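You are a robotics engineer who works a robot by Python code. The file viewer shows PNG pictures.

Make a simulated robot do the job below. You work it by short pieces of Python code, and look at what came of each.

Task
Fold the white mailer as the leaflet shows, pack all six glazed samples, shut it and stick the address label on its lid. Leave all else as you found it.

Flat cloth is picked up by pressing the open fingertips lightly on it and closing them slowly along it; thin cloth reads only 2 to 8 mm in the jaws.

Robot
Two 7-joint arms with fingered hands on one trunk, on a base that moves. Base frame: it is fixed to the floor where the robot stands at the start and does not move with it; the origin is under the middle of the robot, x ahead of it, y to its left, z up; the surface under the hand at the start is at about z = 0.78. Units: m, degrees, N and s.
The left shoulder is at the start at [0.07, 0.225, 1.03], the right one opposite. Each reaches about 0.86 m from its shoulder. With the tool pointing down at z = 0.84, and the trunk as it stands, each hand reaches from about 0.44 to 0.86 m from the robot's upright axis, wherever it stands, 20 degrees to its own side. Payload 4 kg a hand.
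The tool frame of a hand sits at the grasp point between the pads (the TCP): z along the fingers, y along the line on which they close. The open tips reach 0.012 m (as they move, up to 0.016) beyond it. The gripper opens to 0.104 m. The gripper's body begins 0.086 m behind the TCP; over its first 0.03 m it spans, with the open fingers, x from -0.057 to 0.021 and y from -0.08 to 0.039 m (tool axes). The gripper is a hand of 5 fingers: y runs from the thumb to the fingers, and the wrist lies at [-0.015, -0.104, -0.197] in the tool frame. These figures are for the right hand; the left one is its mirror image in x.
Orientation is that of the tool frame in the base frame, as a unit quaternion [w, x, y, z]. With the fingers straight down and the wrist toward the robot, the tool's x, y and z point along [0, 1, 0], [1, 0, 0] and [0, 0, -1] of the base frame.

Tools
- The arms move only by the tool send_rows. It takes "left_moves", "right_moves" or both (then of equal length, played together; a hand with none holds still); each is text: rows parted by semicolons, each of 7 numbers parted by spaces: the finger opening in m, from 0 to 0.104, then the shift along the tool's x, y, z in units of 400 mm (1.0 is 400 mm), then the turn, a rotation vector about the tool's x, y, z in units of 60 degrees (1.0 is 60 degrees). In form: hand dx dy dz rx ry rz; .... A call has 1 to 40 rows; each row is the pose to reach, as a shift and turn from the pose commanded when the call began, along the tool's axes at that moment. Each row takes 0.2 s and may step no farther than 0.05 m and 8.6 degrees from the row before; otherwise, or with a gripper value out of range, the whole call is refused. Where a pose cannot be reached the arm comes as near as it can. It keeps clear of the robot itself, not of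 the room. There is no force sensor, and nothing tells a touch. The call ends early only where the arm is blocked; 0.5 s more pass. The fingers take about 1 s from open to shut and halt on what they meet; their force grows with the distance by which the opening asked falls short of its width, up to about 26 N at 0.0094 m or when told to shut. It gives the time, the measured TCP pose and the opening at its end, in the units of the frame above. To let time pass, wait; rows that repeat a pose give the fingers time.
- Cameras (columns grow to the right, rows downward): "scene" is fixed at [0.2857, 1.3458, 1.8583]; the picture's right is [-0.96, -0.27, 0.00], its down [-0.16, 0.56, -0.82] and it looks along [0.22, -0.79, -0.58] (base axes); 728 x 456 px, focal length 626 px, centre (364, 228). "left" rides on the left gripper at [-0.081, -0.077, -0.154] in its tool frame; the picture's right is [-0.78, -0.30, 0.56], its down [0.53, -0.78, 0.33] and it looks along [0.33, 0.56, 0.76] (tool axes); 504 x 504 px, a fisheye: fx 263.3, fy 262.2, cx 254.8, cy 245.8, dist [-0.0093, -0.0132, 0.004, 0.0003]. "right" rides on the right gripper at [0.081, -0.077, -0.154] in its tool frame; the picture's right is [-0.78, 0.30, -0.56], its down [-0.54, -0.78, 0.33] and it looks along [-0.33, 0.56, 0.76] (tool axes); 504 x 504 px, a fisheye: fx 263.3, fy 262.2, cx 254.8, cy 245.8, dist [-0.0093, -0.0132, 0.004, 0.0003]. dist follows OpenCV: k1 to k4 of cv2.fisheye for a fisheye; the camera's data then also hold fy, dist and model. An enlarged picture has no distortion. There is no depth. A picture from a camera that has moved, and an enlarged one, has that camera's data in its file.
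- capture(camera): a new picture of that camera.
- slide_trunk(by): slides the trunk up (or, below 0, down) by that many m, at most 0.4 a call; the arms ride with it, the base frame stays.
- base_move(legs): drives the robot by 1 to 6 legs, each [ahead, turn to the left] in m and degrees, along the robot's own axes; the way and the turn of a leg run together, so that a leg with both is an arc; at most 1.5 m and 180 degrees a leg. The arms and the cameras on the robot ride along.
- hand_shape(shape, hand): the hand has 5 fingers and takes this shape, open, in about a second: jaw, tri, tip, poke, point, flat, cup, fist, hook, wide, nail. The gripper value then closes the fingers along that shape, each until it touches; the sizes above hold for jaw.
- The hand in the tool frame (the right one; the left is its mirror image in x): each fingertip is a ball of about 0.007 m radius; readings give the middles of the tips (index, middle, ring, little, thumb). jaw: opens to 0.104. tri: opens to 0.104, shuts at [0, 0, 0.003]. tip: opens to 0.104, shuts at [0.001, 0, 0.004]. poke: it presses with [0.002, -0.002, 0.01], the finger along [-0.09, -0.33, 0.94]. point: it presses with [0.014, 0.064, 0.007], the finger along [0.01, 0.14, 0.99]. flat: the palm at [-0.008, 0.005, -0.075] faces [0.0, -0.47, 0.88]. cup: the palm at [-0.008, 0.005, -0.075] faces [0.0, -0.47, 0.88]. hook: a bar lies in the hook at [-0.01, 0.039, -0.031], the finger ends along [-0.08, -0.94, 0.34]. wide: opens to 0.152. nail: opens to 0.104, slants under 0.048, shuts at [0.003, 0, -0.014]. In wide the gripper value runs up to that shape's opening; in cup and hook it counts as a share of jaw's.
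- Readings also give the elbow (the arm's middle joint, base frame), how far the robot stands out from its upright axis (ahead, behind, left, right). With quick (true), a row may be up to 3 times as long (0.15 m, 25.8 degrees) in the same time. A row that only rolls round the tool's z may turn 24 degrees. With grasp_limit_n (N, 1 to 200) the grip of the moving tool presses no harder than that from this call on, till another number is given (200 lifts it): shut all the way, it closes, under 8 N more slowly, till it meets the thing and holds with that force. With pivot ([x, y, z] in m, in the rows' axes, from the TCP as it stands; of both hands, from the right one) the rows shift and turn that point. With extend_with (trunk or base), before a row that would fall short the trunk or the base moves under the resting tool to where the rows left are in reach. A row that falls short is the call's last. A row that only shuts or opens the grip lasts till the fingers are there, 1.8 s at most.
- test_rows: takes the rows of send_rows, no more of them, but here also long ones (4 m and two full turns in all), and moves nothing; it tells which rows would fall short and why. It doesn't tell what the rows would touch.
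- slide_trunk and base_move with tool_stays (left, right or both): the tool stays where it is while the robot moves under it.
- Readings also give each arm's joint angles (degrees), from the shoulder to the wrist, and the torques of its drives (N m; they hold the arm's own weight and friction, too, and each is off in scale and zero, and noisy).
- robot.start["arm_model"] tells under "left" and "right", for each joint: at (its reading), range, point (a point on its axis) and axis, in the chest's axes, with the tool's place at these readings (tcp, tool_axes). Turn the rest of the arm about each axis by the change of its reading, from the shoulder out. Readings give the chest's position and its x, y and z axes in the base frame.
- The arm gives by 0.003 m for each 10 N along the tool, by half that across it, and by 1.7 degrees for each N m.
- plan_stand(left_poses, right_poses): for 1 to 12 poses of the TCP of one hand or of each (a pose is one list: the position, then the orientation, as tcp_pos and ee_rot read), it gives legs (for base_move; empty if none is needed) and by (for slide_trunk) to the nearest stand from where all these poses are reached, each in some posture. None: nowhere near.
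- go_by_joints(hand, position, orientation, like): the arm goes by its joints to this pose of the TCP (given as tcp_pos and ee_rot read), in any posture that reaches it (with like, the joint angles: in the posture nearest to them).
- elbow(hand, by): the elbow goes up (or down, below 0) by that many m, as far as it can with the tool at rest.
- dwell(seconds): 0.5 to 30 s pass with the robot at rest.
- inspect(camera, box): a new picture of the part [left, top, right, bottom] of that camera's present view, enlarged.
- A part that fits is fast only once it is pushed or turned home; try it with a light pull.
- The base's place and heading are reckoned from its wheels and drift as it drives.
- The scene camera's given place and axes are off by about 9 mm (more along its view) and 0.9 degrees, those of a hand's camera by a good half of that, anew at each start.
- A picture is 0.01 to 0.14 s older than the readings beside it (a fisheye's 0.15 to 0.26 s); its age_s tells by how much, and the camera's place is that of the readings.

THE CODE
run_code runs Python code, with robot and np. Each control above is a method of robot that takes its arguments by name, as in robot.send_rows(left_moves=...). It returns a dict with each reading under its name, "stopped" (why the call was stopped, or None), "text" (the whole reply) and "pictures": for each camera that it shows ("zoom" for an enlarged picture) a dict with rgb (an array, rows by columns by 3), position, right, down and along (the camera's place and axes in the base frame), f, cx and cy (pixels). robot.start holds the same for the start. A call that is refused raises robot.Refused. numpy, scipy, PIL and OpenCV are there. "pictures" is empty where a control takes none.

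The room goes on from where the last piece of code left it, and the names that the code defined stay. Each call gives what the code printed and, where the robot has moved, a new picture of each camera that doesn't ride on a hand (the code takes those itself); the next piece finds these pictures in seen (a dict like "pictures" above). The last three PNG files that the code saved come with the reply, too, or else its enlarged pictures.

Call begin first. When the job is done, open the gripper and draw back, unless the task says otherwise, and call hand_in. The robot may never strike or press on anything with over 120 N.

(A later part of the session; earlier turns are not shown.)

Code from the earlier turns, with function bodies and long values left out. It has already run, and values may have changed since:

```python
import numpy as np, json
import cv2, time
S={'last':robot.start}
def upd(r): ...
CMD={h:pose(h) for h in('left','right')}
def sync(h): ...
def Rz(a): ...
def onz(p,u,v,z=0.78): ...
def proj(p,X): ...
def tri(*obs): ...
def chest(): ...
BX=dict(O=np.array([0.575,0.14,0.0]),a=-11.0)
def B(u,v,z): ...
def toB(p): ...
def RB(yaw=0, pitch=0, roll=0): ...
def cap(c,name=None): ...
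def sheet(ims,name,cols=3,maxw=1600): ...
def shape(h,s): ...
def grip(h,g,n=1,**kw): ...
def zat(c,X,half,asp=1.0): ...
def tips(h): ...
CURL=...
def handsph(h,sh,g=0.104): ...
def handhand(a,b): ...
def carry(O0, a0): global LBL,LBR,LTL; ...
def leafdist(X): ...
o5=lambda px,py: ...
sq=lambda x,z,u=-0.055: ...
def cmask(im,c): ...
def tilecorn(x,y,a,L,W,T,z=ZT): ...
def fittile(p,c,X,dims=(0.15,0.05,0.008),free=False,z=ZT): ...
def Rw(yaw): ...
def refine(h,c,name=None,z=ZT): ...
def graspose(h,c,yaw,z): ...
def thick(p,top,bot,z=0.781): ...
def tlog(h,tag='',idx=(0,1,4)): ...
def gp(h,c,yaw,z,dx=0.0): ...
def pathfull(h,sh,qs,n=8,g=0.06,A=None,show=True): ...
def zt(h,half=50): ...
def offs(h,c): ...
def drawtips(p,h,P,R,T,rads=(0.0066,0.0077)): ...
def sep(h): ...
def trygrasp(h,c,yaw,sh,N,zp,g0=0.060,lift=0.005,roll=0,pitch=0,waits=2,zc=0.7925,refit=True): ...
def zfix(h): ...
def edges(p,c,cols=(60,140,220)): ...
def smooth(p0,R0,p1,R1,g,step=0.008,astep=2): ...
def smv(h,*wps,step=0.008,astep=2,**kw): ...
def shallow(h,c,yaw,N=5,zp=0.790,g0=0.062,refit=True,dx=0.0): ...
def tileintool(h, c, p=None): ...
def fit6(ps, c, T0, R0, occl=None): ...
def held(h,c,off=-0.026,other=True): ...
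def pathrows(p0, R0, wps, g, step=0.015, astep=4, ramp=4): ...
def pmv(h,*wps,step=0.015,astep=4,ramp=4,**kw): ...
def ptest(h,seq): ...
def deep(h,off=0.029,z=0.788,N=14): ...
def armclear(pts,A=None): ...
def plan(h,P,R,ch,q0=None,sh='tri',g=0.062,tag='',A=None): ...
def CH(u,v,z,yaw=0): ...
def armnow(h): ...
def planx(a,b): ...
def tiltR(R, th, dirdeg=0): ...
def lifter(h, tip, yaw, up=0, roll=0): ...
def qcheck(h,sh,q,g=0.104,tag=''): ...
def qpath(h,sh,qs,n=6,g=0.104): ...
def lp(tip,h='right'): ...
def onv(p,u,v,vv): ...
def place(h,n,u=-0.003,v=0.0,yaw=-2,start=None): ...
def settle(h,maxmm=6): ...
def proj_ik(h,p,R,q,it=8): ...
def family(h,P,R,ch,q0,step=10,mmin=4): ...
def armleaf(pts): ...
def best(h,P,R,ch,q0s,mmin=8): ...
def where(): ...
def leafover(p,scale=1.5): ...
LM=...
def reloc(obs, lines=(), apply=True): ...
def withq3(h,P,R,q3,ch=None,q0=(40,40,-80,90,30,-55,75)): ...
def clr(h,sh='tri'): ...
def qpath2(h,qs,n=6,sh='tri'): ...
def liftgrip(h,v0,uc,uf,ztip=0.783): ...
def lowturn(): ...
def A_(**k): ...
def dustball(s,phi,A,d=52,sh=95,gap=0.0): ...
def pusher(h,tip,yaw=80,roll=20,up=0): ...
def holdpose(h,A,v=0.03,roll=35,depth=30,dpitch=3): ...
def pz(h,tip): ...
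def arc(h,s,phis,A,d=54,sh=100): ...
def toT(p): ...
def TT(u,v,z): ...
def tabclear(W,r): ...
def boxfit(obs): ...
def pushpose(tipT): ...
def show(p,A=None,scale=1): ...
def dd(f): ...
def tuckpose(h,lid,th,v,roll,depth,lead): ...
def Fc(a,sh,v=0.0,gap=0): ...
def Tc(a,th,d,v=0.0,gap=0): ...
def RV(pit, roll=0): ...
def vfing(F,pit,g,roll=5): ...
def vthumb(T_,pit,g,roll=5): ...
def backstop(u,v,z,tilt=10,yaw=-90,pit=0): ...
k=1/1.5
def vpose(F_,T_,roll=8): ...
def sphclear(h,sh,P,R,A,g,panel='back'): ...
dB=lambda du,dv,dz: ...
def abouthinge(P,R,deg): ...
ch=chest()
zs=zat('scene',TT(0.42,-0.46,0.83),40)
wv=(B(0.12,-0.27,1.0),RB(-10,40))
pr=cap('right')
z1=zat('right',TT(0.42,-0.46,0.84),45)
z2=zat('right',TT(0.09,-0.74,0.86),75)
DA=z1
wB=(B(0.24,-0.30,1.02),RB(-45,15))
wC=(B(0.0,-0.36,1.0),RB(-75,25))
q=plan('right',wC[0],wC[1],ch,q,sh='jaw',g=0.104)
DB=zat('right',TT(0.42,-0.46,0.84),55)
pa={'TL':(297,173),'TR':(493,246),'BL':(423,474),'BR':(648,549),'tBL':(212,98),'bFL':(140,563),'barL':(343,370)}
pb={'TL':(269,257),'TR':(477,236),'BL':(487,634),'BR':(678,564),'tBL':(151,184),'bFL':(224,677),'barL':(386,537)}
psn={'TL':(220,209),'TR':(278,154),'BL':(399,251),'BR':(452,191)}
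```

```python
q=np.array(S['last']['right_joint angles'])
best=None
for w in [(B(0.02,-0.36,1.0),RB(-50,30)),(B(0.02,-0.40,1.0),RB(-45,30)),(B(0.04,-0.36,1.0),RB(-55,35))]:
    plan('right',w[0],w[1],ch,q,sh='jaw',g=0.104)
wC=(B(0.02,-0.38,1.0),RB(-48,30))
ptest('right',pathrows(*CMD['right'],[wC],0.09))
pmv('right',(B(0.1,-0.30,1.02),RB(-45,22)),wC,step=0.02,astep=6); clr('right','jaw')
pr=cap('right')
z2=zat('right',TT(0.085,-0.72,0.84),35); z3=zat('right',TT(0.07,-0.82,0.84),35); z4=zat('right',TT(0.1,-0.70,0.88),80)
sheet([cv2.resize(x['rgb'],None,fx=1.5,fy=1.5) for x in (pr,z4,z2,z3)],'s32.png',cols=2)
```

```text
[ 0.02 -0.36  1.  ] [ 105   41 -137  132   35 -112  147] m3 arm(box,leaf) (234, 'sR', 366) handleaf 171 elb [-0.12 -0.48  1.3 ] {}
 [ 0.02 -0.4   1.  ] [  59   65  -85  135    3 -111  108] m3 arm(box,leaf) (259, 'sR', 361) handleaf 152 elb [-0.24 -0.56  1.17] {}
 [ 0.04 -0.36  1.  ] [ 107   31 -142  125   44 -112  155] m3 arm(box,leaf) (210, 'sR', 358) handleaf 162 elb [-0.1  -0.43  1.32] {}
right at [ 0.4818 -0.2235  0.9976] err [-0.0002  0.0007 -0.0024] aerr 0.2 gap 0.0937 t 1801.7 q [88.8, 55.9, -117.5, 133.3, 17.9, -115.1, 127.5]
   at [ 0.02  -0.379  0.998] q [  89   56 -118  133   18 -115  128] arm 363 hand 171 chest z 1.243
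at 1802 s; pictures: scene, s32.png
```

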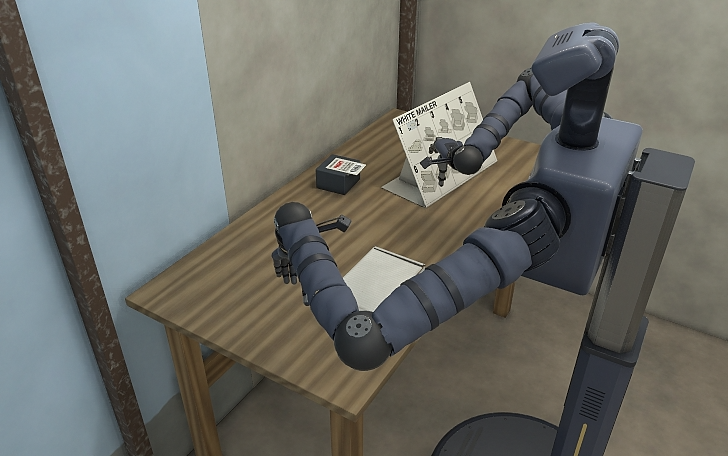

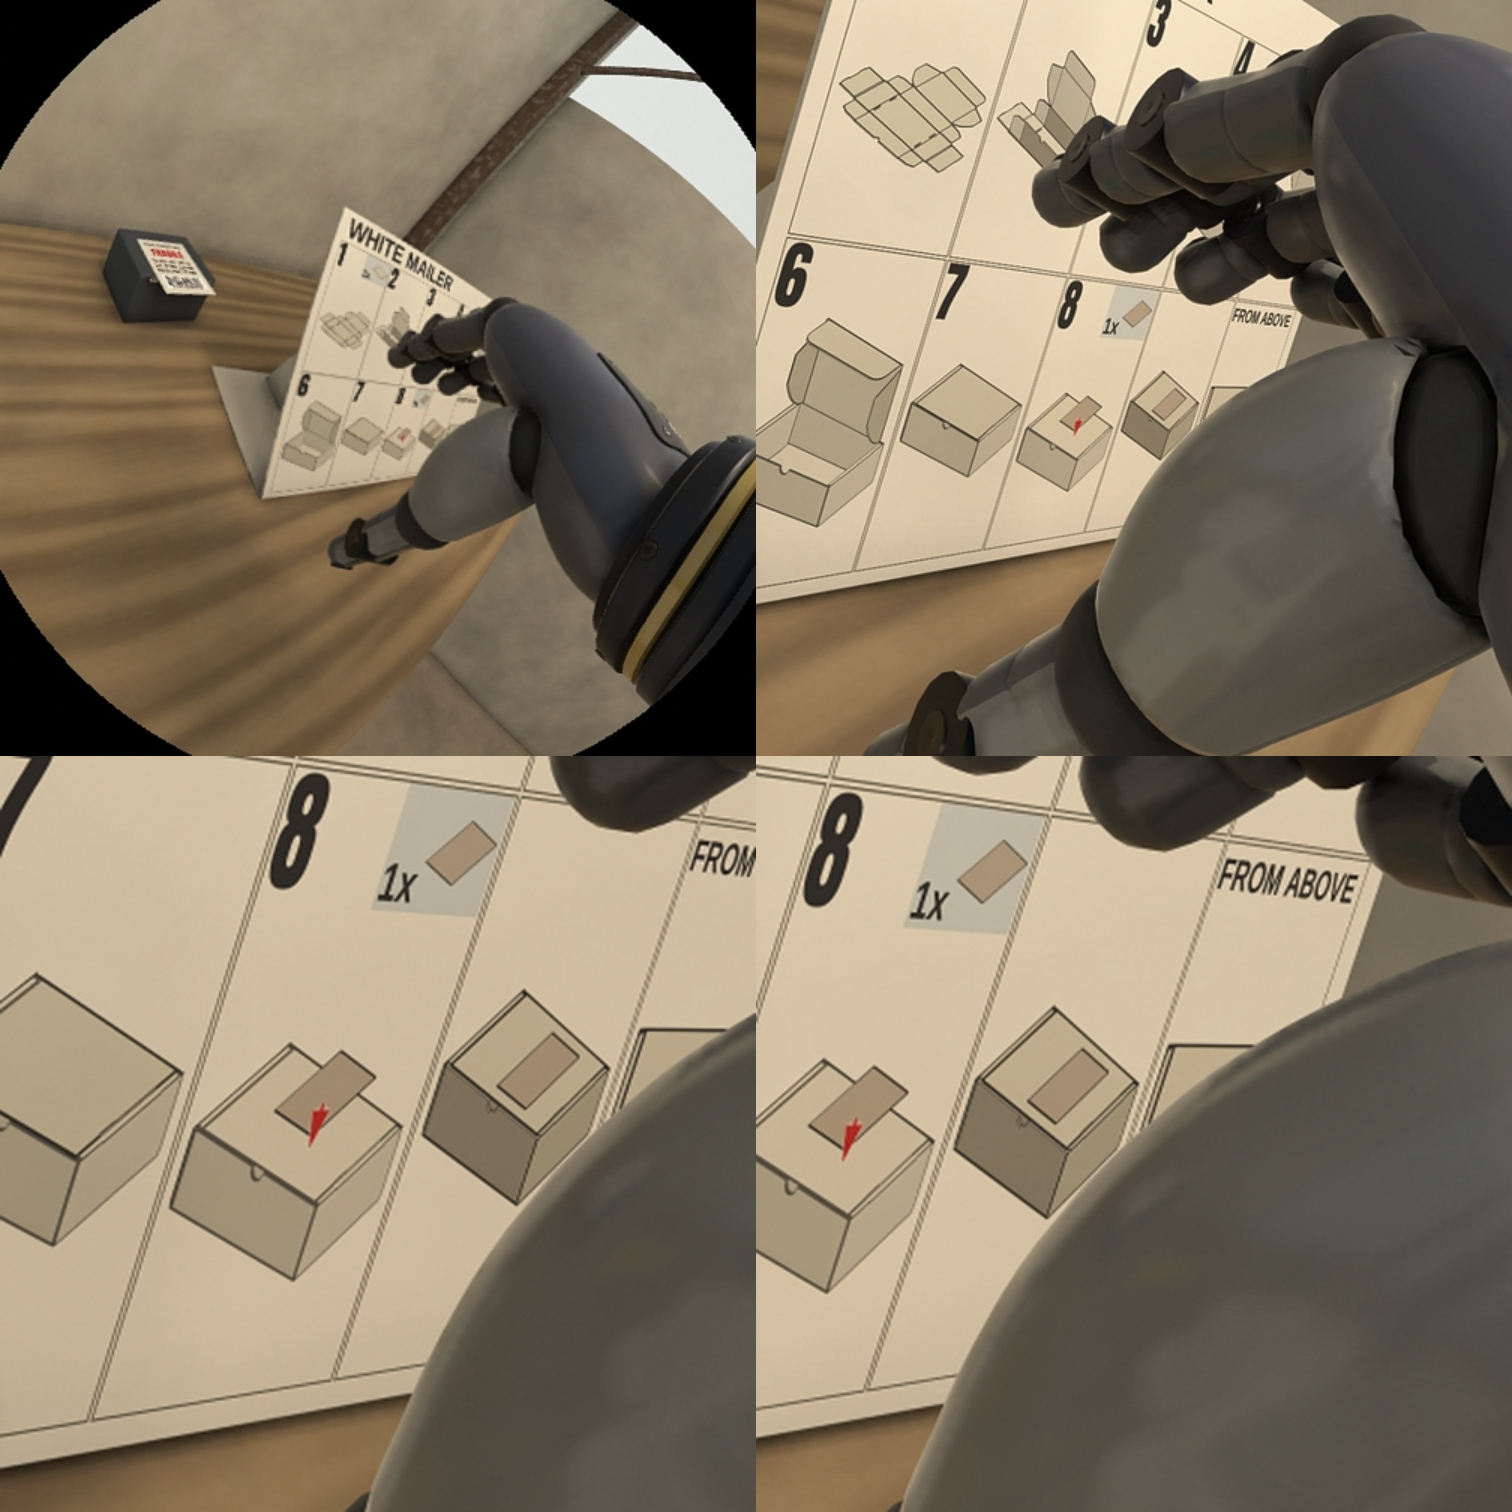

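```python
DC=zat('right',B(0.40,-0.465,0.84),45)
save_=cv2.resize(DC['rgb'],None,fx=1.5,fy=1.5); sheet([save_],'s33.png',cols=1)
LBF={'O':np.array([0.329,-0.470,0.857]),'a':6.5}   # label's free-end midpoint in box frame
def lab_axes(L=None):
    L=L or LBF; Q=Rz(L['a']); return Q[:,0],Q[:,1],Q[:,2]
def labpose(s,t,dz,beta,psi,L=None):
    L=L or LBF; e1,e2,e3=lab_axes(L); b=np.radians(beta); p=np.radians(psi)
    y=e3*np.cos(b)+e1*np.sin(b); z0=e1*np.cos(b)-e3*np.sin(b); z=z0*np.cos(p)-e2*np.sin(p)
    R=Rz(BX['a'])@np.stack([np.cross(y,z),y,z],1)
    return B(*(L['O']+s*e1+t*e2+dz*e3))-R@np.array([0,0,0.003]),R
def boxdist(Q,lo,hi): return np.linalg.norm(np.maximum(np.maximum(lo-Q,Q-hi),0),axis=1)
def dispclear(h,sh,P,R,g):
    N_,C_,r_=handsph(h,sh,g); Wb=np.array([toB(P+R@c) for c in C_]); Q=(Wb-LBF['O'])@Rz(LBF['a']); out={}
    for nm,lo,hi in [('body',(0.030,-0.062,-0.08),(0.138,0.062,-0.001)),('bar',(0.024,-0.053,-0.006),(0.031,0.053,-0.001)),('label',(0,-0.0375,-0.0002),(0.114,0.0375,0.0002))]:
        d=boxdist(Q,np.array(lo),np.array(hi))-r_; I=np.argsort(d); seen_=[]
        for i in I:
            if N_[i] not in [s_[0] for s_ in seen_]: seen_.append((N_[i],int(round(d[i]*1000))))
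            if len(seen_)==(4 if nm=='label' else 2): break
        out[nm]=seen_
    d=Wb[:,2]-r_-0.78; i=d.argmin(); out['table']=(N_[i],int(d[i]*1000))
    return out
chp=CH(-0.22,-0.055,1.14,0)
for beta,psi in [(30,45),(35,45),(30,35),(40,50)]:
    Pq,Rq=labpose(0.011,0.012,0,beta,psi)
    print(beta,psi); q=plan('left',Pq,Rq,chp,np.array([50,10,-70,60,-40,-50,60.]),sh='tri',g=0.02)
    print('    ',dispclear('left','tri',Pq,Rq,0.02))
```

```text
30 45
 [ 0.337 -0.455  0.858] [ 49 -20 -92  47 -66 -53 136] UNREACH 0.099 arm(box,leaf) (1, 'back', 204) handleaf 41 elb [0.08 0.04 0.94] {}
     {'body': [('ringD', -2), ('litD', -2)], 'bar': [('ringD', -2), ('litD', 0)], 'label': [('ringD', -3), ('midD', 1), ('thD', 6), ('idxD', 7)], 'table': ('wrist', 8)}
35 45
 [ 0.337 -0.455  0.858] [  53  -20 -102   48  -50  -56  136] UNREACH 0.106 arm(box,leaf) (8, 'lid', 204) handleaf 43 elb [0.09 0.04 0.95] {}
     {'body': [('ringD', -4), ('litD', -4)], 'bar': [('ringD', -3), ('litD', -1)], 'label': [('ringD', -5), ('midD', 0), ('thD', 5), ('ringM', 7)], 'table': ('wrist', 22)}
30 35
 [ 0.336 -0.455  0.858] [ 40 -20 -77  51 -74 -53 118] UNREACH 0.125 arm(box,leaf) (-24, 'lid', 198) handleaf 11 elb [0.05 0.04 0.91] {}
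     {'body': [('ringD', 0), ('litD', 2)], 'bar': [('ringD', 0), ('litD', 3)], 'label': [('ringD', -1), ('midD', 2), ('thD', 6), ('idxD', 7)], 'table': ('wrist', 20)}
40 50
 [ 0.337 -0.455  0.858] [ 45 -20 -85  46 -65 -45 137] UNREACH 0.104 arm(box,leaf) (-7, 'lid', 209) handleaf 59 elb [0.07 0.04 0.93] {}
     {'body': [('ringD', -7), ('litD', -7)], 'bar': [('ringD', -3), ('litD', -1)], 'label': [('ringD', -6), ('midD', -2), ('ringM', 3), ('thD', 5)], 'table': ('wrist', 28)}
at 1802 s; pictures: s33.png
```

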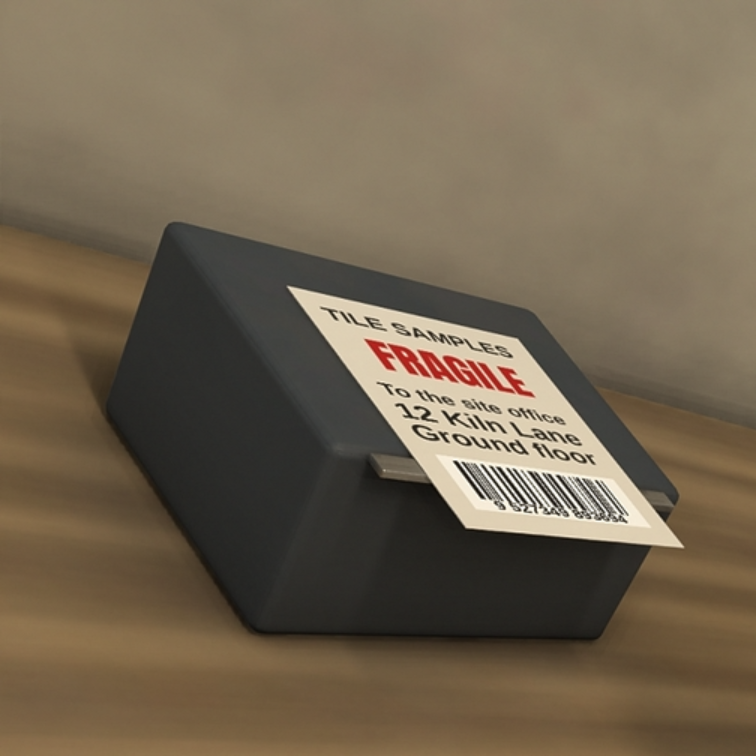

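```python
pc={'TL':(288,287),'TR':(531,337),'BL':(466,528),'BR':(684,547),'tBL':(172,223),'bFL':(252,631),'barL':(370,456)}
XT={}
for n in pa:
    r=tri((DA,pa[n][0]*k,pa[n][1]*k),(DB,pb[n][0]*k,pb[n][1]*k),(DC,pc[n][0]*k,pc[n][1]*k)); XT[n]=toB(r[0])
    print(n,np.round(XT[n],4), np.round(r[1],4))
print(np.linalg.norm(XT['TL']-XT['BL']),np.linalg.norm(XT['TR']-XT['BR']),np.linalg.norm(XT['BR']-XT['BL']),np.linalg.norm(XT['TR']-XT['TL']))
for sh_ in ('tri','tip','jaw'):
  try:
    N_,C_,r_=handsph('right',sh_,0.02)
    for nm in ('idxD','midD','ringD','litD','thD','wrist','cam'):
        I=[i for i,n in enumerate(N_) if n==nm]; print(nm,np.round(C_[I[-1]],3),r_[I[-1]],end=' | ')
    print()
  except Exception as e: print(sh_,e)
print(CURL)
```

```text
TL [ 0.4376 -0.4194  0.86  ] [0.0035 0.0004 0.0035]
TR [ 0.4439 -0.4934  0.8635] [0.006  0.0019 0.0064]
BL [ 0.3254 -0.4327  0.8577] [0.0028 0.0003 0.0029]
BR [ 0.3329 -0.5078  0.8588] [0.0029 0.0006 0.0029]
tBL [ 0.4619 -0.3965  0.8578] [0.0035 0.0004 0.0036]
bFL [ 0.3562 -0.4078  0.7852] [0.003  0.0008 0.0032]
barL [ 0.3557 -0.4174  0.8567] [0.003  0.0001 0.003 ]
0.11294888931554502 0.11199743497782755 0.07549110743963225 0.07430063232073135
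idxD [0.006 0.015 0.004] 0.007 | midD [-0.011  0.015  0.004] 0.007 | ringD [-0.028  0.015  0.   ] 0.007 | litD [-0.043  0.016 -0.014] 0.007 | thD [ 0.    -0.017  0.002] 0.007 | wrist [-0.015 -0.104 -0.197] 0.044 | cam [ 0.081 -0.087 -0.168] 0.022 | 
idxD [0.006 0.015 0.004] 0.007 | midD [-0.01  -0.008 -0.052] 0.007 | ringD [-0.026 -0.01  -0.057] 0.007 | litD [-0.038 -0.01  -0.06 ] 0.007 | thD [ 0.    -0.017  0.002] 0.007 | wrist [-0.015 -0.104 -0.197] 0.044 | cam [ 0.081 -0.087 -0.168] 0.022 | 
idxD [0.006 0.015 0.004] 0.007 | midD [-0.011  0.015  0.004] 0.007 | ringD [-0.028  0.015  0.   ] 0.007 | litD [-0.043  0.016 -0.014] 0.007 | thD [ 0.    -0.017  0.002] 0.007 | wrist [-0.015 -0.104 -0.197] 0.044 | cam [ 0.081 -0.087 -0.168] 0.022 | 
[[(-10, 30, -32), (-10, 5, -33), (-9.6, -7.7, -51.7)], [(-27, 26, -33), (-27, 2, -36), (-26, -10, -57)], [(-41, 20, -41), (-39, -2, -42), (-38, -10, -60)]]
at 1802 s; pictures: none, as the robot has not moved
```

```python
LBF={'O':np.array([0.329,-0.470,0.858]),'a':6.6}
q0=np.array([40,20,-75,80,-60,-50,90.])
for beta,psi in [(28,25),(30,33),(33,40)]:
    Pq,Rq=labpose(0.011,0.008,0,beta,psi)
    print(beta,psi,dispclear('right','tri',Pq,Rq,0.02))
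    for cu,cz in [(-0.33,1.15),(-0.25,1.15),(-0.25,1.24)]:
        q=plan('right',Pq,Rq,CH(cu,-0.065,cz,0),q0,sh='tri',g=0.02,tag=f'   {cu} {cz}')
print('place')
LPL={'O':np.array([-0.056,-0.019,0.8615]),'a':0}
for beta,psi in [(28,25),(33,40)]:
    Pq,Rq=labpose(0.011,0.008,0.03,beta,psi,LPL)
    for cu,cv,cz in [(-0.55,-0.065,1.15),(-0.65,-0.065,1.15),(-0.72,-0.065,1.15),(-0.65,-0.065,1.05)]:
        q=plan('right',Pq,Rq,CH(cu,cv,cz,0),q0,sh='tri',g=0.0,tag=f'   {cu} {cz}')
```

```text
28 25 {'body': [('idxD', 9), ('midD', 15)], 'bar': [('idxD', 6), ('midD', 12)], 'label': [('idxD', 4), ('thD', 6), ('midD', 8), ('thM', 9)], 'table': ('wrist', 30)}
   -0.33 1.15 [ 0.336 -0.46   0.859] [ 32  53 -60  86 -64 -53 115] m56 arm(box,leaf) (249, 'sR', 23) handleaf 23 elb [-0.14 -0.54  0.97] {}
   -0.25 1.15 [ 0.336 -0.46   0.859] [ 23  62 -61 101 -64 -63 115] m42 arm(box,leaf) (249, 'sR', 19) handleaf 23 elb [-0.11 -0.57  1.  ] {}
   -0.25 1.24 [ 0.336 -0.46   0.859] [ 21  52 -64  84 -75 -64 126] m45 arm(box,leaf) (249, 'sR', 23) handleaf 23 elb [-0.1  -0.54  1.04] {}
30 33 {'body': [('idxD', 7), ('midD', 16)], 'bar': [('idxD', 5), ('midD', 12)], 'label': [('idxD', 4), ('thD', 6), ('midD', 8), ('thM', 9)], 'table': ('cam', 30)}
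   -0.33 1.15 [ 0.337 -0.459  0.859] [ 33  50 -60  86 -59 -59 103] m55 arm(box,leaf) (224, 'sR', 40) handleaf 46 elb [-0.13 -0.53  0.96] {}
   -0.25 1.15 [ 0.337 -0.459  0.859] [ 23  59 -60 102 -60 -68 103] m42 arm(box,leaf) (224, 'sR', 36) handleaf 46 elb [-0.1  -0.56  0.98] {}
   -0.25 1.24 [ 0.337 -0.459  0.859] [ 21  49 -63  85 -70 -68 114] m46 arm(box,leaf) (224, 'sR', 41) handleaf 46 elb [-0.09 -0.53  1.03] {}
33 40 {'body': [('idxD', 6), ('idxM', 16)], 'bar': [('idxD', 4), ('idxM', 13)], 'label': [('idxD', 3), ('thD', 6), ('thM', 8), ('midD', 9)], 'table': ('cam', 26)}
   -0.33 1.15 [ 0.337 -0.459  0.859] [ 34  47 -59  86 -55 -64  93] m51 arm(box,leaf) (205, 'sR', 54) handleaf 66 elb [-0.12 -0.52  0.96] {}
   -0.25 1.15 [ 0.337 -0.459  0.859] [ 24  55 -59 102 -56 -73  92] m42 arm(box,leaf) (205, 'sR', 46) handleaf 66 elb [-0.09 -0.55  0.97] {}
   -0.25 1.24 [ 0.337 -0.459  0.859] [ 21  47 -62  85 -66 -72 104] m43 arm(box,leaf) (205, 'sR', 56) handleaf 66 elb [-0.09 -0.52  1.02] {}
place
   -0.55 1.15 [-0.047 -0.01   0.893] [ 19  -8 -68  88 -86 -88  67] m15 arm(box,leaf) (137, 'front', 467) handleaf 473 elb [-0.37 -0.23  0.85] {'front': ('thM', 18), 'lid': ('thD', 19), 'tuck': ('thM', 19)}
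   -0.65 1.15 [-0.047 -0.01   0.893] [ 34  -9 -68  72 -72 -86  76] m14 arm(box,leaf) (137, 'front', 496) handleaf 473 elb [-0.39 -0.22  0.89] {'front': ('thM', 18), 'lid': ('thD', 19), 'tuck': ('thM', 19)}
   -0.72 1.15 [-0.047 -0.01   0.893] [ 45 -12 -70  55 -64 -82  85] m11 arm(box,leaf) (137, 'front', 537) handleaf 473 elb [-0.42 -0.2   0.93] {'front': ('thM', 18), 'lid': ('thD', 19), 'tuck': ('thM', 19)}
   -0.65 1.05 [-0.047 -0.01   0.893] [ 40  -9 -64  84 -67 -88  60] m14 arm(box,leaf) (137, 'front', 464) handleaf 473 elb [-0.37 -0.22  0.81] {'front': ('thM', 18), 'lid': ('thD', 19), 'tuck': ('thM', 19)}
   -0.55 1.15 [-0.047 -0.009  0.893] [ 21 -17 -65  76 -89 -97  59] m6 arm(box,leaf) (117, 'front', 490) handleaf 480 elb [-0.36 -0.18  0.86] {'front': ('thM', 17), 'lid': ('thM', 19), 'tuck': ('thM', 19)}
   -0.65 1.15 [-0.047 -0.009  0.893] [ 39 -18 -67  56 -71 -96  69] m4 arm(box,leaf) (117, 'front', 519) handleaf 480 elb [-0.38 -0.17  0.92] {'front': ('thM', 17), 'lid': ('thM', 19), 'tuck': ('thM', 19)}
   -0.72 1.15 [-0.047 -0.009  0.893] [ 58 -20 -90  39 -37 -96  84] UNREACH 0.007 arm(box,leaf) (123, 'front', 555) handleaf 480 elb [-0.39 -0.16  0.99] {'front': ('thM', 17), 'lid': ('thM', 19), 'tuck': ('thM', 19)}
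   -0.65 1.05 [-0.047 -0.009  0.893] [ 44 -17 -63  70 -70 -97  53] m5 arm(box,leaf) (117, 'front', 485) handleaf 480 elb [-0.36 -0.17  0.83] {'front': ('thM', 17), 'lid': ('thM', 19), 'tuck': ('thM', 19)}
at 1802 s; pictures: none, as the robot has not moved
```

```python
print(dd(reloc)[:1500]); print(dd(carry)[:1200]); print(LM); print(dd(leafdist)[:700])
for beta,psi in [(30,33)]:
    Pq,Rq=labpose(0.011,0.008,0,beta,psi)
    for cu,cv,cz in [(-0.38,0.055,1.15),(-0.38,0.055,1.10),(-0.42,0.055,1.12)]:
        q=plan('right',Pq,Rq,CH(cu,cv,cz,0),q0,sh='tri',g=0.02,tag=f'   {cu} {cz}')
    Pq,Rq=labpose(0.011,0.008,0.03,beta,psi,LPL)
    for cu,cv,cz in [(-0.58,0.055,1.15),(-0.65,0.055,1.15),(-0.65,0.055,1.22)]:
        q=plan('right',Pq,Rq,CH(cu,cv,cz,0),q0,sh='tri',g=0.0,tag=f'   {cu} {cz}')
print(toB(chest()[0]), S['last']['robot x, y, heading'], BX)
```

```text
obs lines O0 T a0 c  0  BX 'O' BINARY_SUBSCR copy + NULL|self 0 BX 'a' BINARY_SUBSCR 2 O0 a0 chest + NULL 0 0 BINARY_SUBSCR 0 1, 1, 0 1 * c  O0 a0 c 3 <code object T at 0x7f2142c80160, file "code184", line 5> MAKE_FUNCTION closure T  T lines obs 3 <code object f at 0x558aaf6ff9f0, file "code184", line 6> MAKE_FUNCTION closure f  least_squares + NULL f np zeros + NULL|self 3 1 0 0.001, 0.001, 0.1 1 'soft_l1' 2 'x_scale', 'loss', 'f_scale' 5 s T PUSH_NULL s x 1 2 O, a  len + NULL obs 1 n print + NULL 'shift' np round + NULL|self s x None 2 BINARY_SLICE 1000 * 1 2 'turn %.2f' s x 2 BINARY_SUBSCR % 'res' np round + NULL|self np linalg norm + NULL|self s fun None 3 n * BINARY_SLICE reshape + NULL|self -1 3 2 1 'axis', 2 1 2 np round + NULL|self s fun 3 n * None BINARY_SLICE 1 2 6 POP_TOP  apply TO_BOOL to L3  O, a 2 BX 'O' STORE_SUBSCR BX 'a' STORE_SUBSCR carry + NULL O0 a0 2 POP_TOP  TL GET_ITER to L2 k np r_ O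 Rz + NULL a a0 - 1 np r_ TL k BINARY_SUBSCR None 2 BINARY_SLICE 0 2 BINARY_SUBSCR O0 - @ + None 2 BINARY_SLICE TL k BINARY_SUBSCR 2 BINARY_SUBSCR a + a0 - 2 BINARY_SUBSCR TL k STORE_SUBSCR to L1 END_FOR POP_TOP None  None  5>: 3  0 a0 x 2 BINARY_SUBSCR + a c Rz + NULL x 2 BINARY_SUBSCR 1 O0 c - @ + x 0 BINARY_SUBSCR x 1 BINARY_SUBSCR 0 3 + O, O a 2 RETURN_VALUE  6>: 3  0  T PUSH_NULL x 1 2 O, a 0 r  obs GET_ITER to L2 4 p, u v, X  O Rz + NULL a 1 np array + NULL|self X 1 @ + W ray + NULL p, u v 3 2 o, d r list + NULL np cross + NULL|self W, o - d 2 1000 * 1 += r to L1  END
O0 a0  0  O0 a0 2 <code object <lambda> at 0x7f2143562310, file "code68", line 9> MAKE_FUNCTION closure f  f PUSH_NULL LBL 1 f PUSH_NULL LBR 1 f PUSH_NULL LTL 1 3 LBL LBR LTL f PUSH_NULL TAB 'P' BINARY_SUBSCR 1 TAB 'P' STORE_SUBSCR TAB 'a' 2 2 BINARY_SUBSCR BX 'a' BINARY_SUBSCR a0 - += 3 2 STORE_SUBSCR None  9>: 2  0 BX 'O' BINARY_SUBSCR Rz + NULL BX 'a' BINARY_SUBSCR a0 - 1 X O0 - @ + RETURN_VALUE
{'LBL': array([ 0.1056, -0.4762,  0.783 ]), 'LBR': array([ 0.0251, -0.8902,  0.783 ]), 'LTL': array([ 0.2515, -0.5045,  1.0457]), 'LTR': array([ 0.171 , -0.9185,  1.0457]), 'FL': array([-0.1385,  0.337 ,  0.781 ]), 'FR': array([-0.1395, -1.108 ,  0.781 ])}
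0  LBR LBL - a LTL LBL - b np atleast_2d + NULL|self X 1 LBL - X np clip + NULL|self X, a @ a, a @ / 0 1 3 s np clip + NULL|self X, b @ b, b @ / 0 1 3 t  np linalg norm + NULL|self X, s None None 2 None 2 BINARY_SUBSCR a * - t None None 2 None 2 BINARY_SUBSCR b * - 1 'axis', 2 RETURN_VALUE
   -0.38 1.15 [ 0.337 -0.459  0.859] [ 40  50 -59  62 -71 -43 125] m47 arm(box,leaf) (222, 'sR', 49) handleaf 46 elb [-0.16 -0.41  0.98] {}
   -0.38 1.1 [ 0.337 -0.459  0.859] [ 41  55 -56  71 -62 -41 115] m56 arm(box,leaf) (224, 'sR', 49) handleaf 46 elb [-0.17 -0.43  0.95] {}
   -0.42 1.12 [ 0.337 -0.459  0.859] [ 46  46 -58  55 -71 -38 124] m48 arm(box,leaf) (219, 'sR', 49) handleaf 46 elb [-0.17 -0.39  0.96] {}
   -0.58 1.15 [-0.047 -0.009  0.893] [ 18   5 -59  98 -82 -86  62] m27 arm(box,leaf) (127, 'front', 517) handleaf 477 elb [-0.4  -0.18  0.84] {'front': ('thM', 17), 'lid': ('thM', 19), 'tuck': ('thM', 19)}
   -0.65 1.15 [-0.047 -0.009  0.893] [ 28   4 -59  87 -74 -84  67] m27 arm(box,leaf) (127, 'front', 533) handleaf 477 elb [-0.41 -0.18  0.86] {'front': ('thM', 17), 'lid': ('thM', 19), 'tuck': ('thM', 19)}
   -0.65 1.22 [-0.047 -0.009  0.893] [ 27   3 -62  75 -77 -84  79] m25 arm(box,leaf) (127, 'front', 557) handleaf 477 elb [-0.42 -0.17  0.93] {'front': ('thM', 17), 'lid': ('thM', 19), 'tuck': ('thM', 19)}
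[-0.4523 -0.0486  1.2431] [0.126, 0.2302, -15.7] {'O': array([0.5717, 0.1456, 0.    ]), 'a': np.float64(-16.6433643948868)}
at 1802 s; pictures: none, as the robot has not moved
```

```python
pmv('right',(B(0.04,-0.28,1.02),RB(-20,25)),(B(0.0,-0.18,1.0),RB(10,15)),step=0.02,astep=6); clr('right','jaw')
sync('left'); pmv('left',(B(0.03,0.24,1.0),RB(-35,0)),step=0.02)
refL=zat('left',B(0,0,0.85),125); refR=zat('right',B(0,0,0.85),150)
cor={'FL':(-0.0785,0.1235,0.860),'FR':(-0.0785,-0.1235,0.860),'BL':(0.0785,0.1235,0.860),'BR':(0.0785,-0.1235,0.860)}
for p_ in (refL,refR): print({n:np.round(np.array(proj(p_,B(*X)))*1.5).tolist() for n,X in cor.items()})
sheet([cv2.resize(x['rgb'],None,fx=1.5,fy=1.5) for x in (refL,refR)],'s34.png',cols=2)
```

```text
right at [ 0.5204 -0.026   1.0008] err [0.0003 0.0008 0.0008] aerr 0.2 gap 0.0937 t 1805.0 q [95.5, 51.4, -117.6, 140.9, 19.1, -73.3, 99.2]
   at [ 0.    -0.179  1.001] q [  96   51 -118  141   19  -73   99] arm 382 hand 316 chest z 1.248
left at [0.6703 0.3673 1.0016] err [0.0011 0.0003 0.0016] aerr 0.4 gap 0.0996 t 1806.9 q [45.5, 72.3, -47.6, 117.0, 75.9, -58.3, 4.5]
{'FL': [[360.0, 706.0]], 'FR': [[503.0, 410.0]], 'BL': [[166.0, 649.0]], 'BR': [[271.0, 444.0]]}
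{'FL': [[-11.0, 335.0]], 'FR': [[246.0, 484.0]], 'BL': [[191.0, 298.0]], 'BR': [[320.0, 395.0]]}
at 1807 s; pictures: scene, s34.png
```

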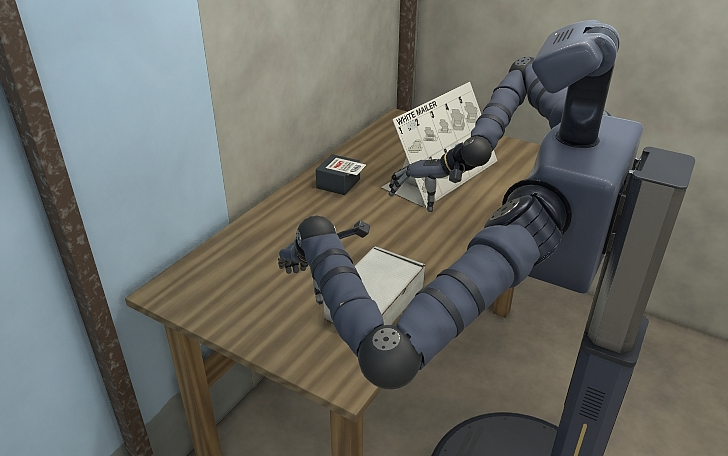

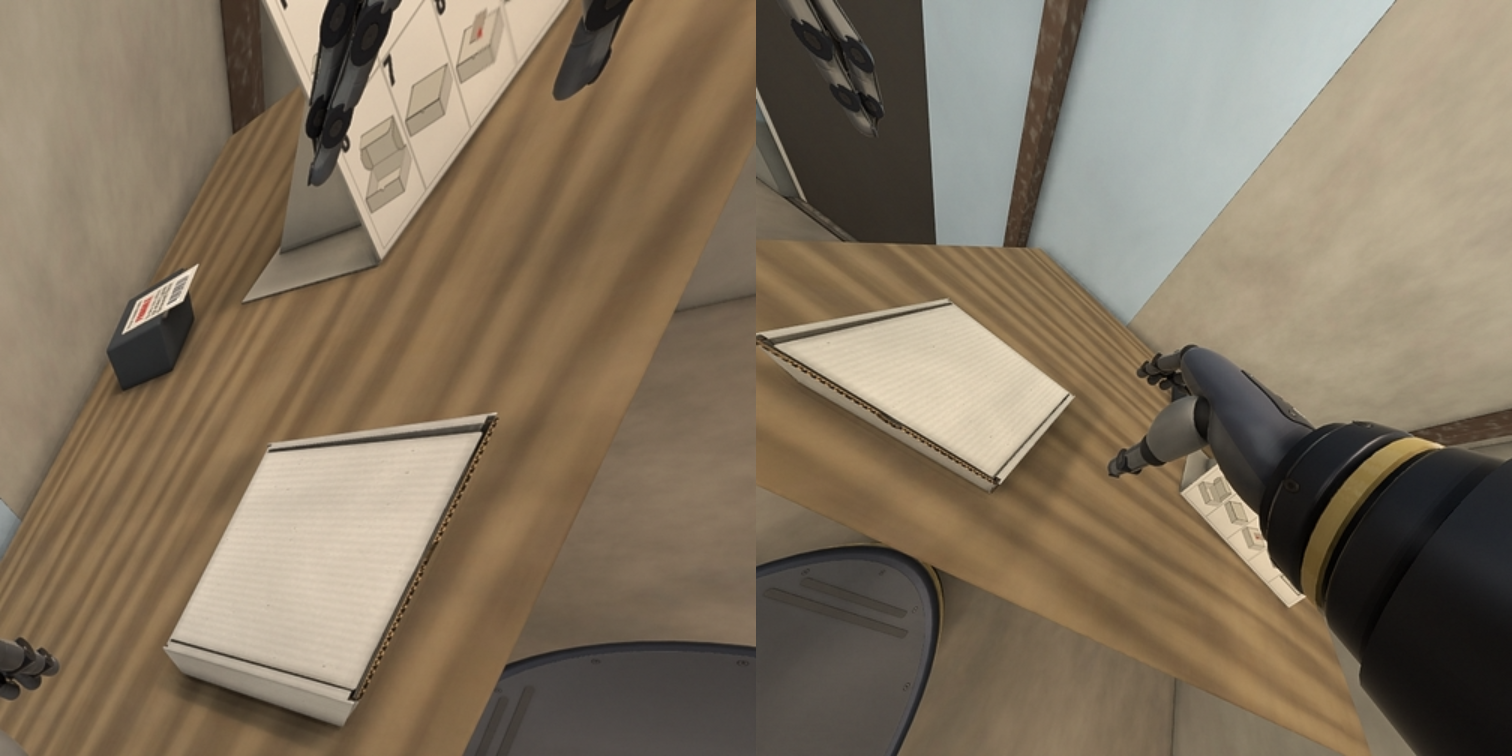

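```python
refX={n:toB(onz(refL,px[0]*k,px[1]*k,0.860)) for n,px in {'FL':(355,705),'FR':(497,413),'BL':(163,647),'BR':(268,444)}.items()}
refX['LB']=toB(onz(refL,381*k,262*k,0.783))
print({n:np.round(x,4).tolist() for n,x in refX.items()})
r=robot.base_move(legs=[[-0.25,0],[0,24],[0.26,0],[0,-24.9]]); upd(r); sync('left'); sync('right'); print(r['stopped'])
print(toB(chest()[0]), S['last']['robot x, y, heading'])
pmv('left',(B(0.03,0.24,1.0),RB(-35,0)),step=0.02)
newL=zat('left',B(0,0,0.85),125)
print({n:np.round(np.array(proj(newL,B(*X)))*1.5).tolist() for n,X in refX.items()})
sheet([cv2.resize(x['rgb'],None,fx=1.5,fy=1.5) for x in (refL,newL)],'s35.png',cols=2)
```

```text
{'FL': [-0.0757, 0.1242, 0.86], 'FR': [-0.0762, -0.1219, 0.86], 'BL': [0.0827, 0.1219, 0.86], 'BR': [0.0814, -0.1234, 0.86], 'LB': [0.0966, -0.4867, 0.783]}
None
[-0.4669  0.0564  1.248 ] [0.1409, 0.3324, -17.2]
left at [0.6685 0.366  0.9982] err [-0.0007 -0.001  -0.0018] aerr 0.5 gap 0.0996 t 1814.8 q [49.5, 57.3, -51.0, 120.8, 61.1, -68.5, 20.7]
{'FL': [[349.0, 706.0]], 'FR': [[488.0, 413.0]], 'BL': [[157.0, 649.0]], 'BR': [[261.0, 446.0]], 'LB': [[373.0, 264.0]]}
at 1815 s; pictures: scene, s35.png
```

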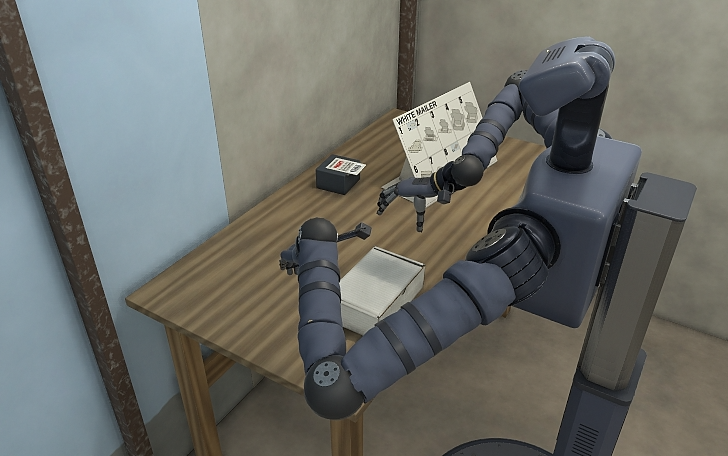

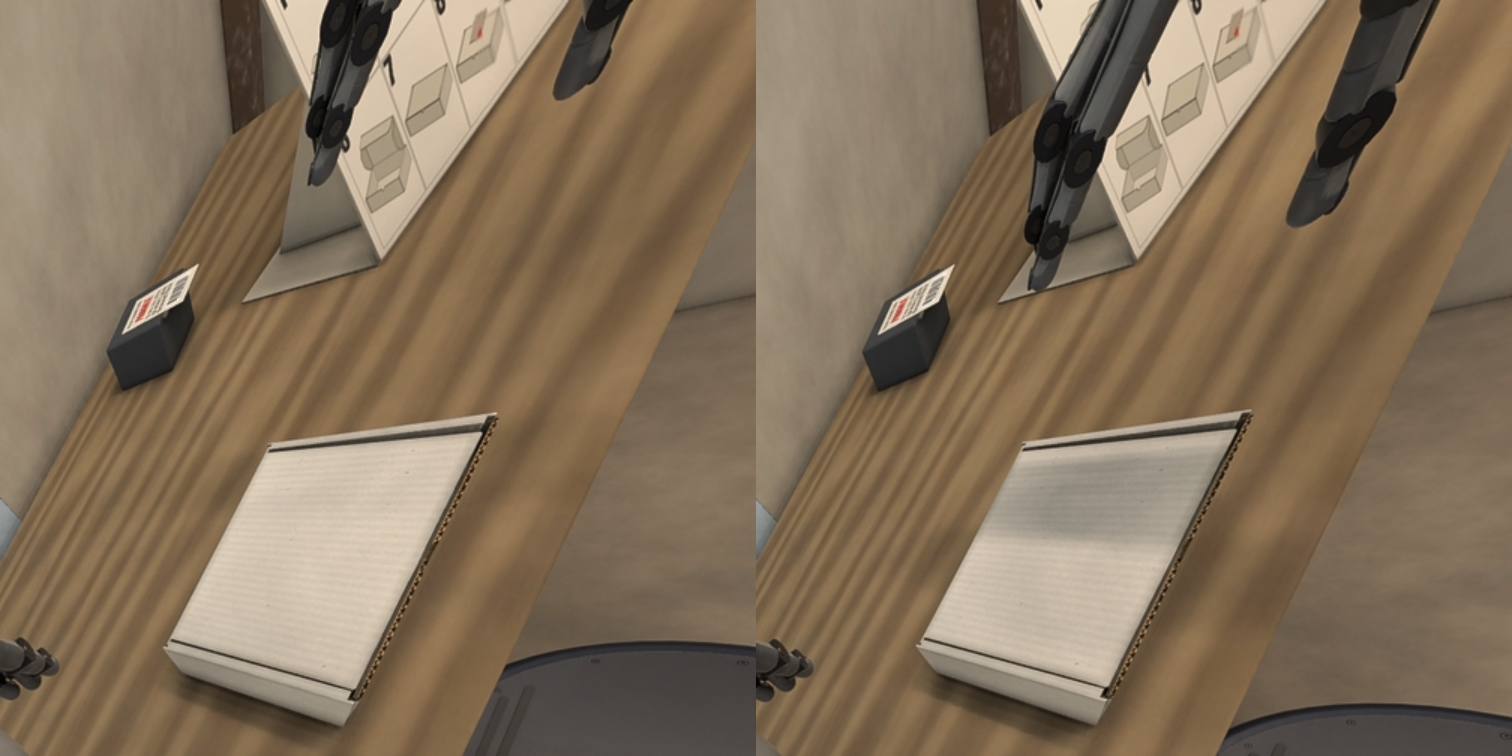

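```python
obs=[(newL,px[0]*k,px[1]*k,refX[n]) for n,px in {'FL':(354,704),'FR':(495,411),'BL':(162,647),'BR':(267,442.5),'LB':(380,262)}.items()]
reloc(obs)
sync('right'); sync('left')
pmv('right',(B(0.10,-0.20,1.10),RB(-10,35)),step=0.025,astep=6)
pmv('left',(B(0.03,0.24,1.10),RB(-35,0)),step=0.025)
r=robot.slide_trunk(by=-0.11); upd(r); r=robot.base_move(legs=[[0.075,0]]); upd(r); sync('left'); sync('right'); print(r['stopped'])
shape('right','tri')
print(toB(chest()[0]), S['last']['robot x, y, heading']); clr('right','tri'); clr('left','jaw')
ch=chest(); q=np.array(S['last']['right_joint angles'])
wp=[labpose(-0.07,0.09,0.10,40,33),labpose(-0.045,0.04,0.03,33,33),labpose(-0.02,0.02,0.0,30,33),labpose(0.011,0.008,0,30,33)]
for w in wp: q=plan('right',w[0],w[1],ch,q,sh='tri',g=0.025)
```

```text
shift [-2.8  1.5] turn -0.37 res [0.6 1.3 1.1 0.5 1.9] []
right at [ 0.6058 -0.0758  1.0991] err [ 0.001   0.0003 -0.0009] aerr 0.3 gap 0.0937 t 1817.4 q [101.9, 61.8, -113.7, 131.3, 11.2, -75.4, 99.8]
left at [0.6663 0.3679 1.1029] err [-0.0003  0.0028  0.0029] aerr 0.4 gap 0.0996 t 1819.4 q [61.6, 55.8, -45.2, 121.4, 72.4, -81.0, 21.9]
None
[-0.3902  0.0552  1.1392] [0.2092, 0.3104, -17.3]
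   at [ 0.173 -0.201  0.99 ] q [ 102   62 -113  131   11  -76  100] arm 323 hand 247 chest z 1.139
   at [0.101 0.241 0.994] q [ 62  56 -46 121  72 -80  22] arm 812 hand 703 chest z 1.139
 [ 0.247 -0.387  0.96 ] [  76   71 -100  107  -27  -60   95] m37 arm(box,leaf) (188, 'sR', 184) handleaf 77 elb [-0.2  -0.48  1.11] {}
 [ 0.277 -0.434  0.889] [ 58  64 -90  86 -47 -57 116] m56 arm(box,leaf) (198, 'sR', 99) handleaf 52 elb [-0.19 -0.46  1.05] {}
 [ 0.304 -0.451  0.859] [ 50  56 -81  71 -58 -53 125] m47 arm(box,leaf) (212, 'sR', 62) handleaf 49 elb [-0.17 -0.44  1.01] {}
 [ 0.337 -0.459  0.859] [ 49  51 -74  61 -63 -47 127] m44 arm(box,leaf) (222, 'sR', 49) handleaf 46 elb [-0.15 -0.41  1.  ] {}
at 1824 s; pictures: scene
```

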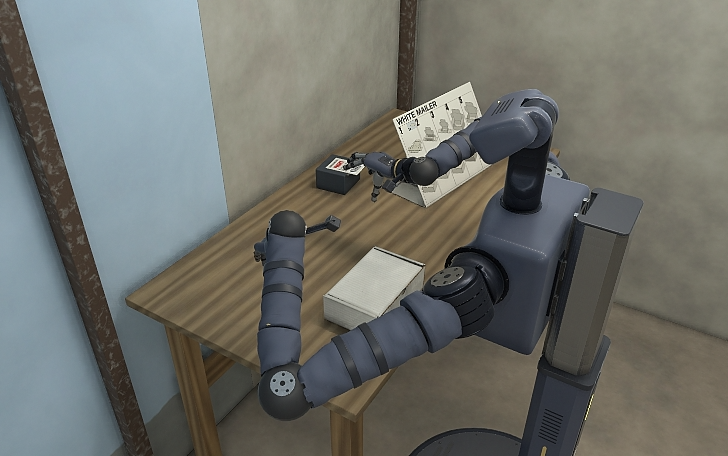

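```python
SUP=toB(onz(refL,281*k,252*k,0.783)); print('support foot',SUP)
for w in wp:
    N_,C_,r_=handsph('right','tri',0.03); Wb=np.array([toB(w[0]+w[1]@c) for c in C_]); print(np.round((np.linalg.norm(Wb[:,:2]-SUP[:2],axis=1)-r_).min(),3),end=' ')
grip('right',0.032,2)
def labcorners(L=None):
    L=L or LBF; e1,e2,e3=lab_axes(L)
    return {'BL':L['O']+0.0375*e2,'BR':L['O']-0.0375*e2,'TL':L['O']+0.0375*e2+0.113*e1,'TR':L['O']-0.0375*e2+0.113*e1}
def labover(p,sc=1.5,L=None):
    im=cv2.resize(p['rgb'],None,fx=sc,fy=sc).copy(); c=labcorners(L)
    pts=np.array([np.ravel(proj(p,B(*c[n])))*sc for n in ('BL','BR','TR','TL')])
    cv2.polylines(im,[np.round(pts).astype(np.int32)],True,(0,255,0),1,cv2.LINE_AA); return im
pmv('right',wp[0],step=0.02,astep=5); clr('right','tri')
D1=zat('right',B(0.37,-0.465,0.85),75)
pmv('right',wp[1],step=0.012,astep=4); clr('right','tri')
D2=zat('right',B(0.37,-0.465,0.85),75)
sheet([labover(D1),labover(D2)],'s36.png',cols=2)
```

```text
support foot [ 0.2702 -0.6057  0.783 ]
0.185 0.135 0.118 0.119 right at [ 0.6738 -0.0987  0.9898] err [ 0.002  -0.0016 -0.0016] aerr 0.1 gap 0.0323 t 1825.5 q [101.5, 61.9, -113.3, 131.4, 11.1, -75.5, 99.6]
right at [ 0.6929 -0.2992  0.9575] err [ 0.0023 -0.001  -0.0021] aerr 0.3 gap 0.0322 t 1828.7 q [90.6, 68.7, -118.9, 105.7, -25.7, -62.4, 101.7]
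   at [ 0.249 -0.388  0.958] q [  91   69 -119  106  -26  -62  102] arm 183 hand 82 chest z 1.143
right at [ 0.7077 -0.3537  0.8876] err [ 0.0017 -0.0019 -0.0018] aerr 0.4 gap 0.0322 t 1831.4 q [81.1, 60.6, -123.2, 85.4, -39.9, -64.3, 126.0]
   at [ 0.28  -0.435  0.888] q [  81   61 -123   85  -40  -64  126] arm 98 hand 51 chest z 1.137
at 1831 s; pictures: scene, s36.png
```

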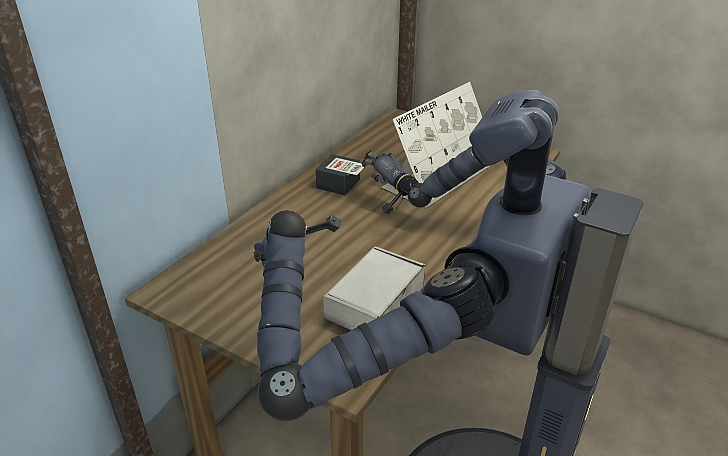

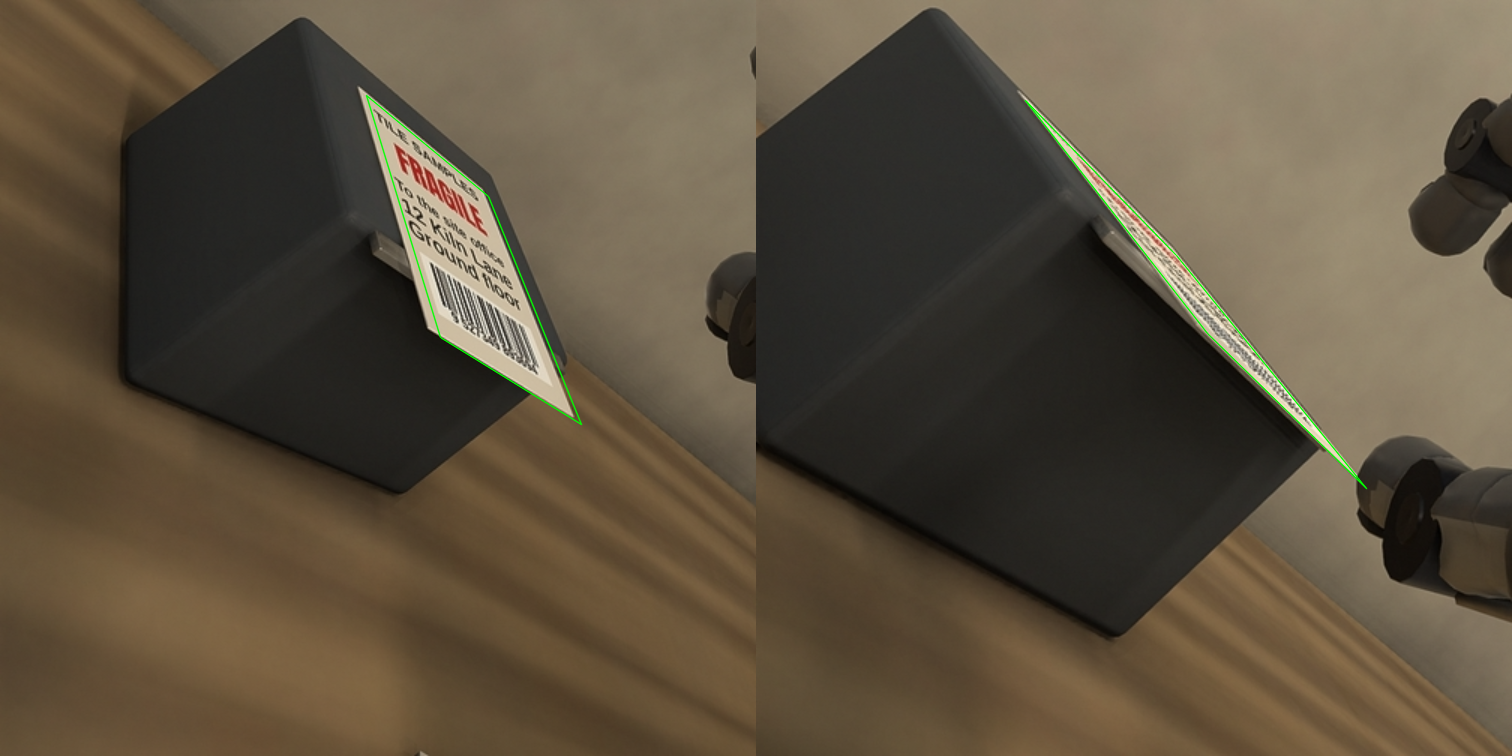

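```python
c={n:toB(onz(D1,px[0]*k,px[1]*k,0.858)) for n,px in {'TL':(359,87),'TR':(485,190),'BL':(428,328),'BR':(575,419)}.items()}
print({n:np.round(x,4).tolist() for n,x in c.items()})
O_=(c['BL']+c['BR'])/2; d_=(c['TL']+c['TR'])/2-O_
print(O_,np.degrees(np.arctan2(d_[1],d_[0])),np.linalg.norm(d_))
LBF={'O':O_,'a':6.6}
for px in [(372,233),(377,252)]:
    for zz in (0.857,0.853): print((toB(onz(D1,px[0]*k,px[1]*k,zz))-O_)@Rz(6.6),end=' ')
print()
sync('right')
pmv('right',labpose(-0.02,0.012,0.0,30,33),step=0.008,astep=3); clr('right','tri')
def tipsL(h='right'): return np.round((tips(h)-LBF['O'])@Rz(LBF['a'])*1000,1)
print(tipsL())
D3=zat('right',B(0.335,-0.46,0.858),55); zs=zat('scene',B(0.33,-0.45,0.85),36)
sheet([labover(D3),zs['rgb']],'s37.png',cols=2)
```

```text
{'TL': [0.4383, -0.4161, 0.858], 'TR': [0.4488, -0.4932, 0.858], 'BL': [0.3249, -0.4277, 0.858], 'BR': [0.3336, -0.504, 0.858]}
[ 0.3293 -0.4658  0.858 ] 5.583957037694051 0.11482582249763215
[ 0.0294  0.0518 -0.001 ] [ 0.0381  0.0443 -0.005 ] [ 0.0218  0.0519 -0.001 ] [ 0.0301  0.0444 -0.005 ] 
right at [ 0.7276 -0.3806  0.8583] err [ 0.0007 -0.0006 -0.001 ] aerr 0.2 gap 0.0322 t 1833.5 q [74.3, 53.6, -121.6, 70.3, -43.3, -64.3, 136.2]
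   at [ 0.306 -0.455  0.858] q [  74   54 -122   70  -43  -64  136] arm 59 hand 46 chest z 1.137
[[ -2.6  18.3  15.7]
 [-11.4   2.6  20.6]
 [-77.   22.8  25.3]
 [-87.3  16.1  29.1]
 [-30.5  11.5 -21.3]]
at 1834 s; pictures: scene, s37.png
```

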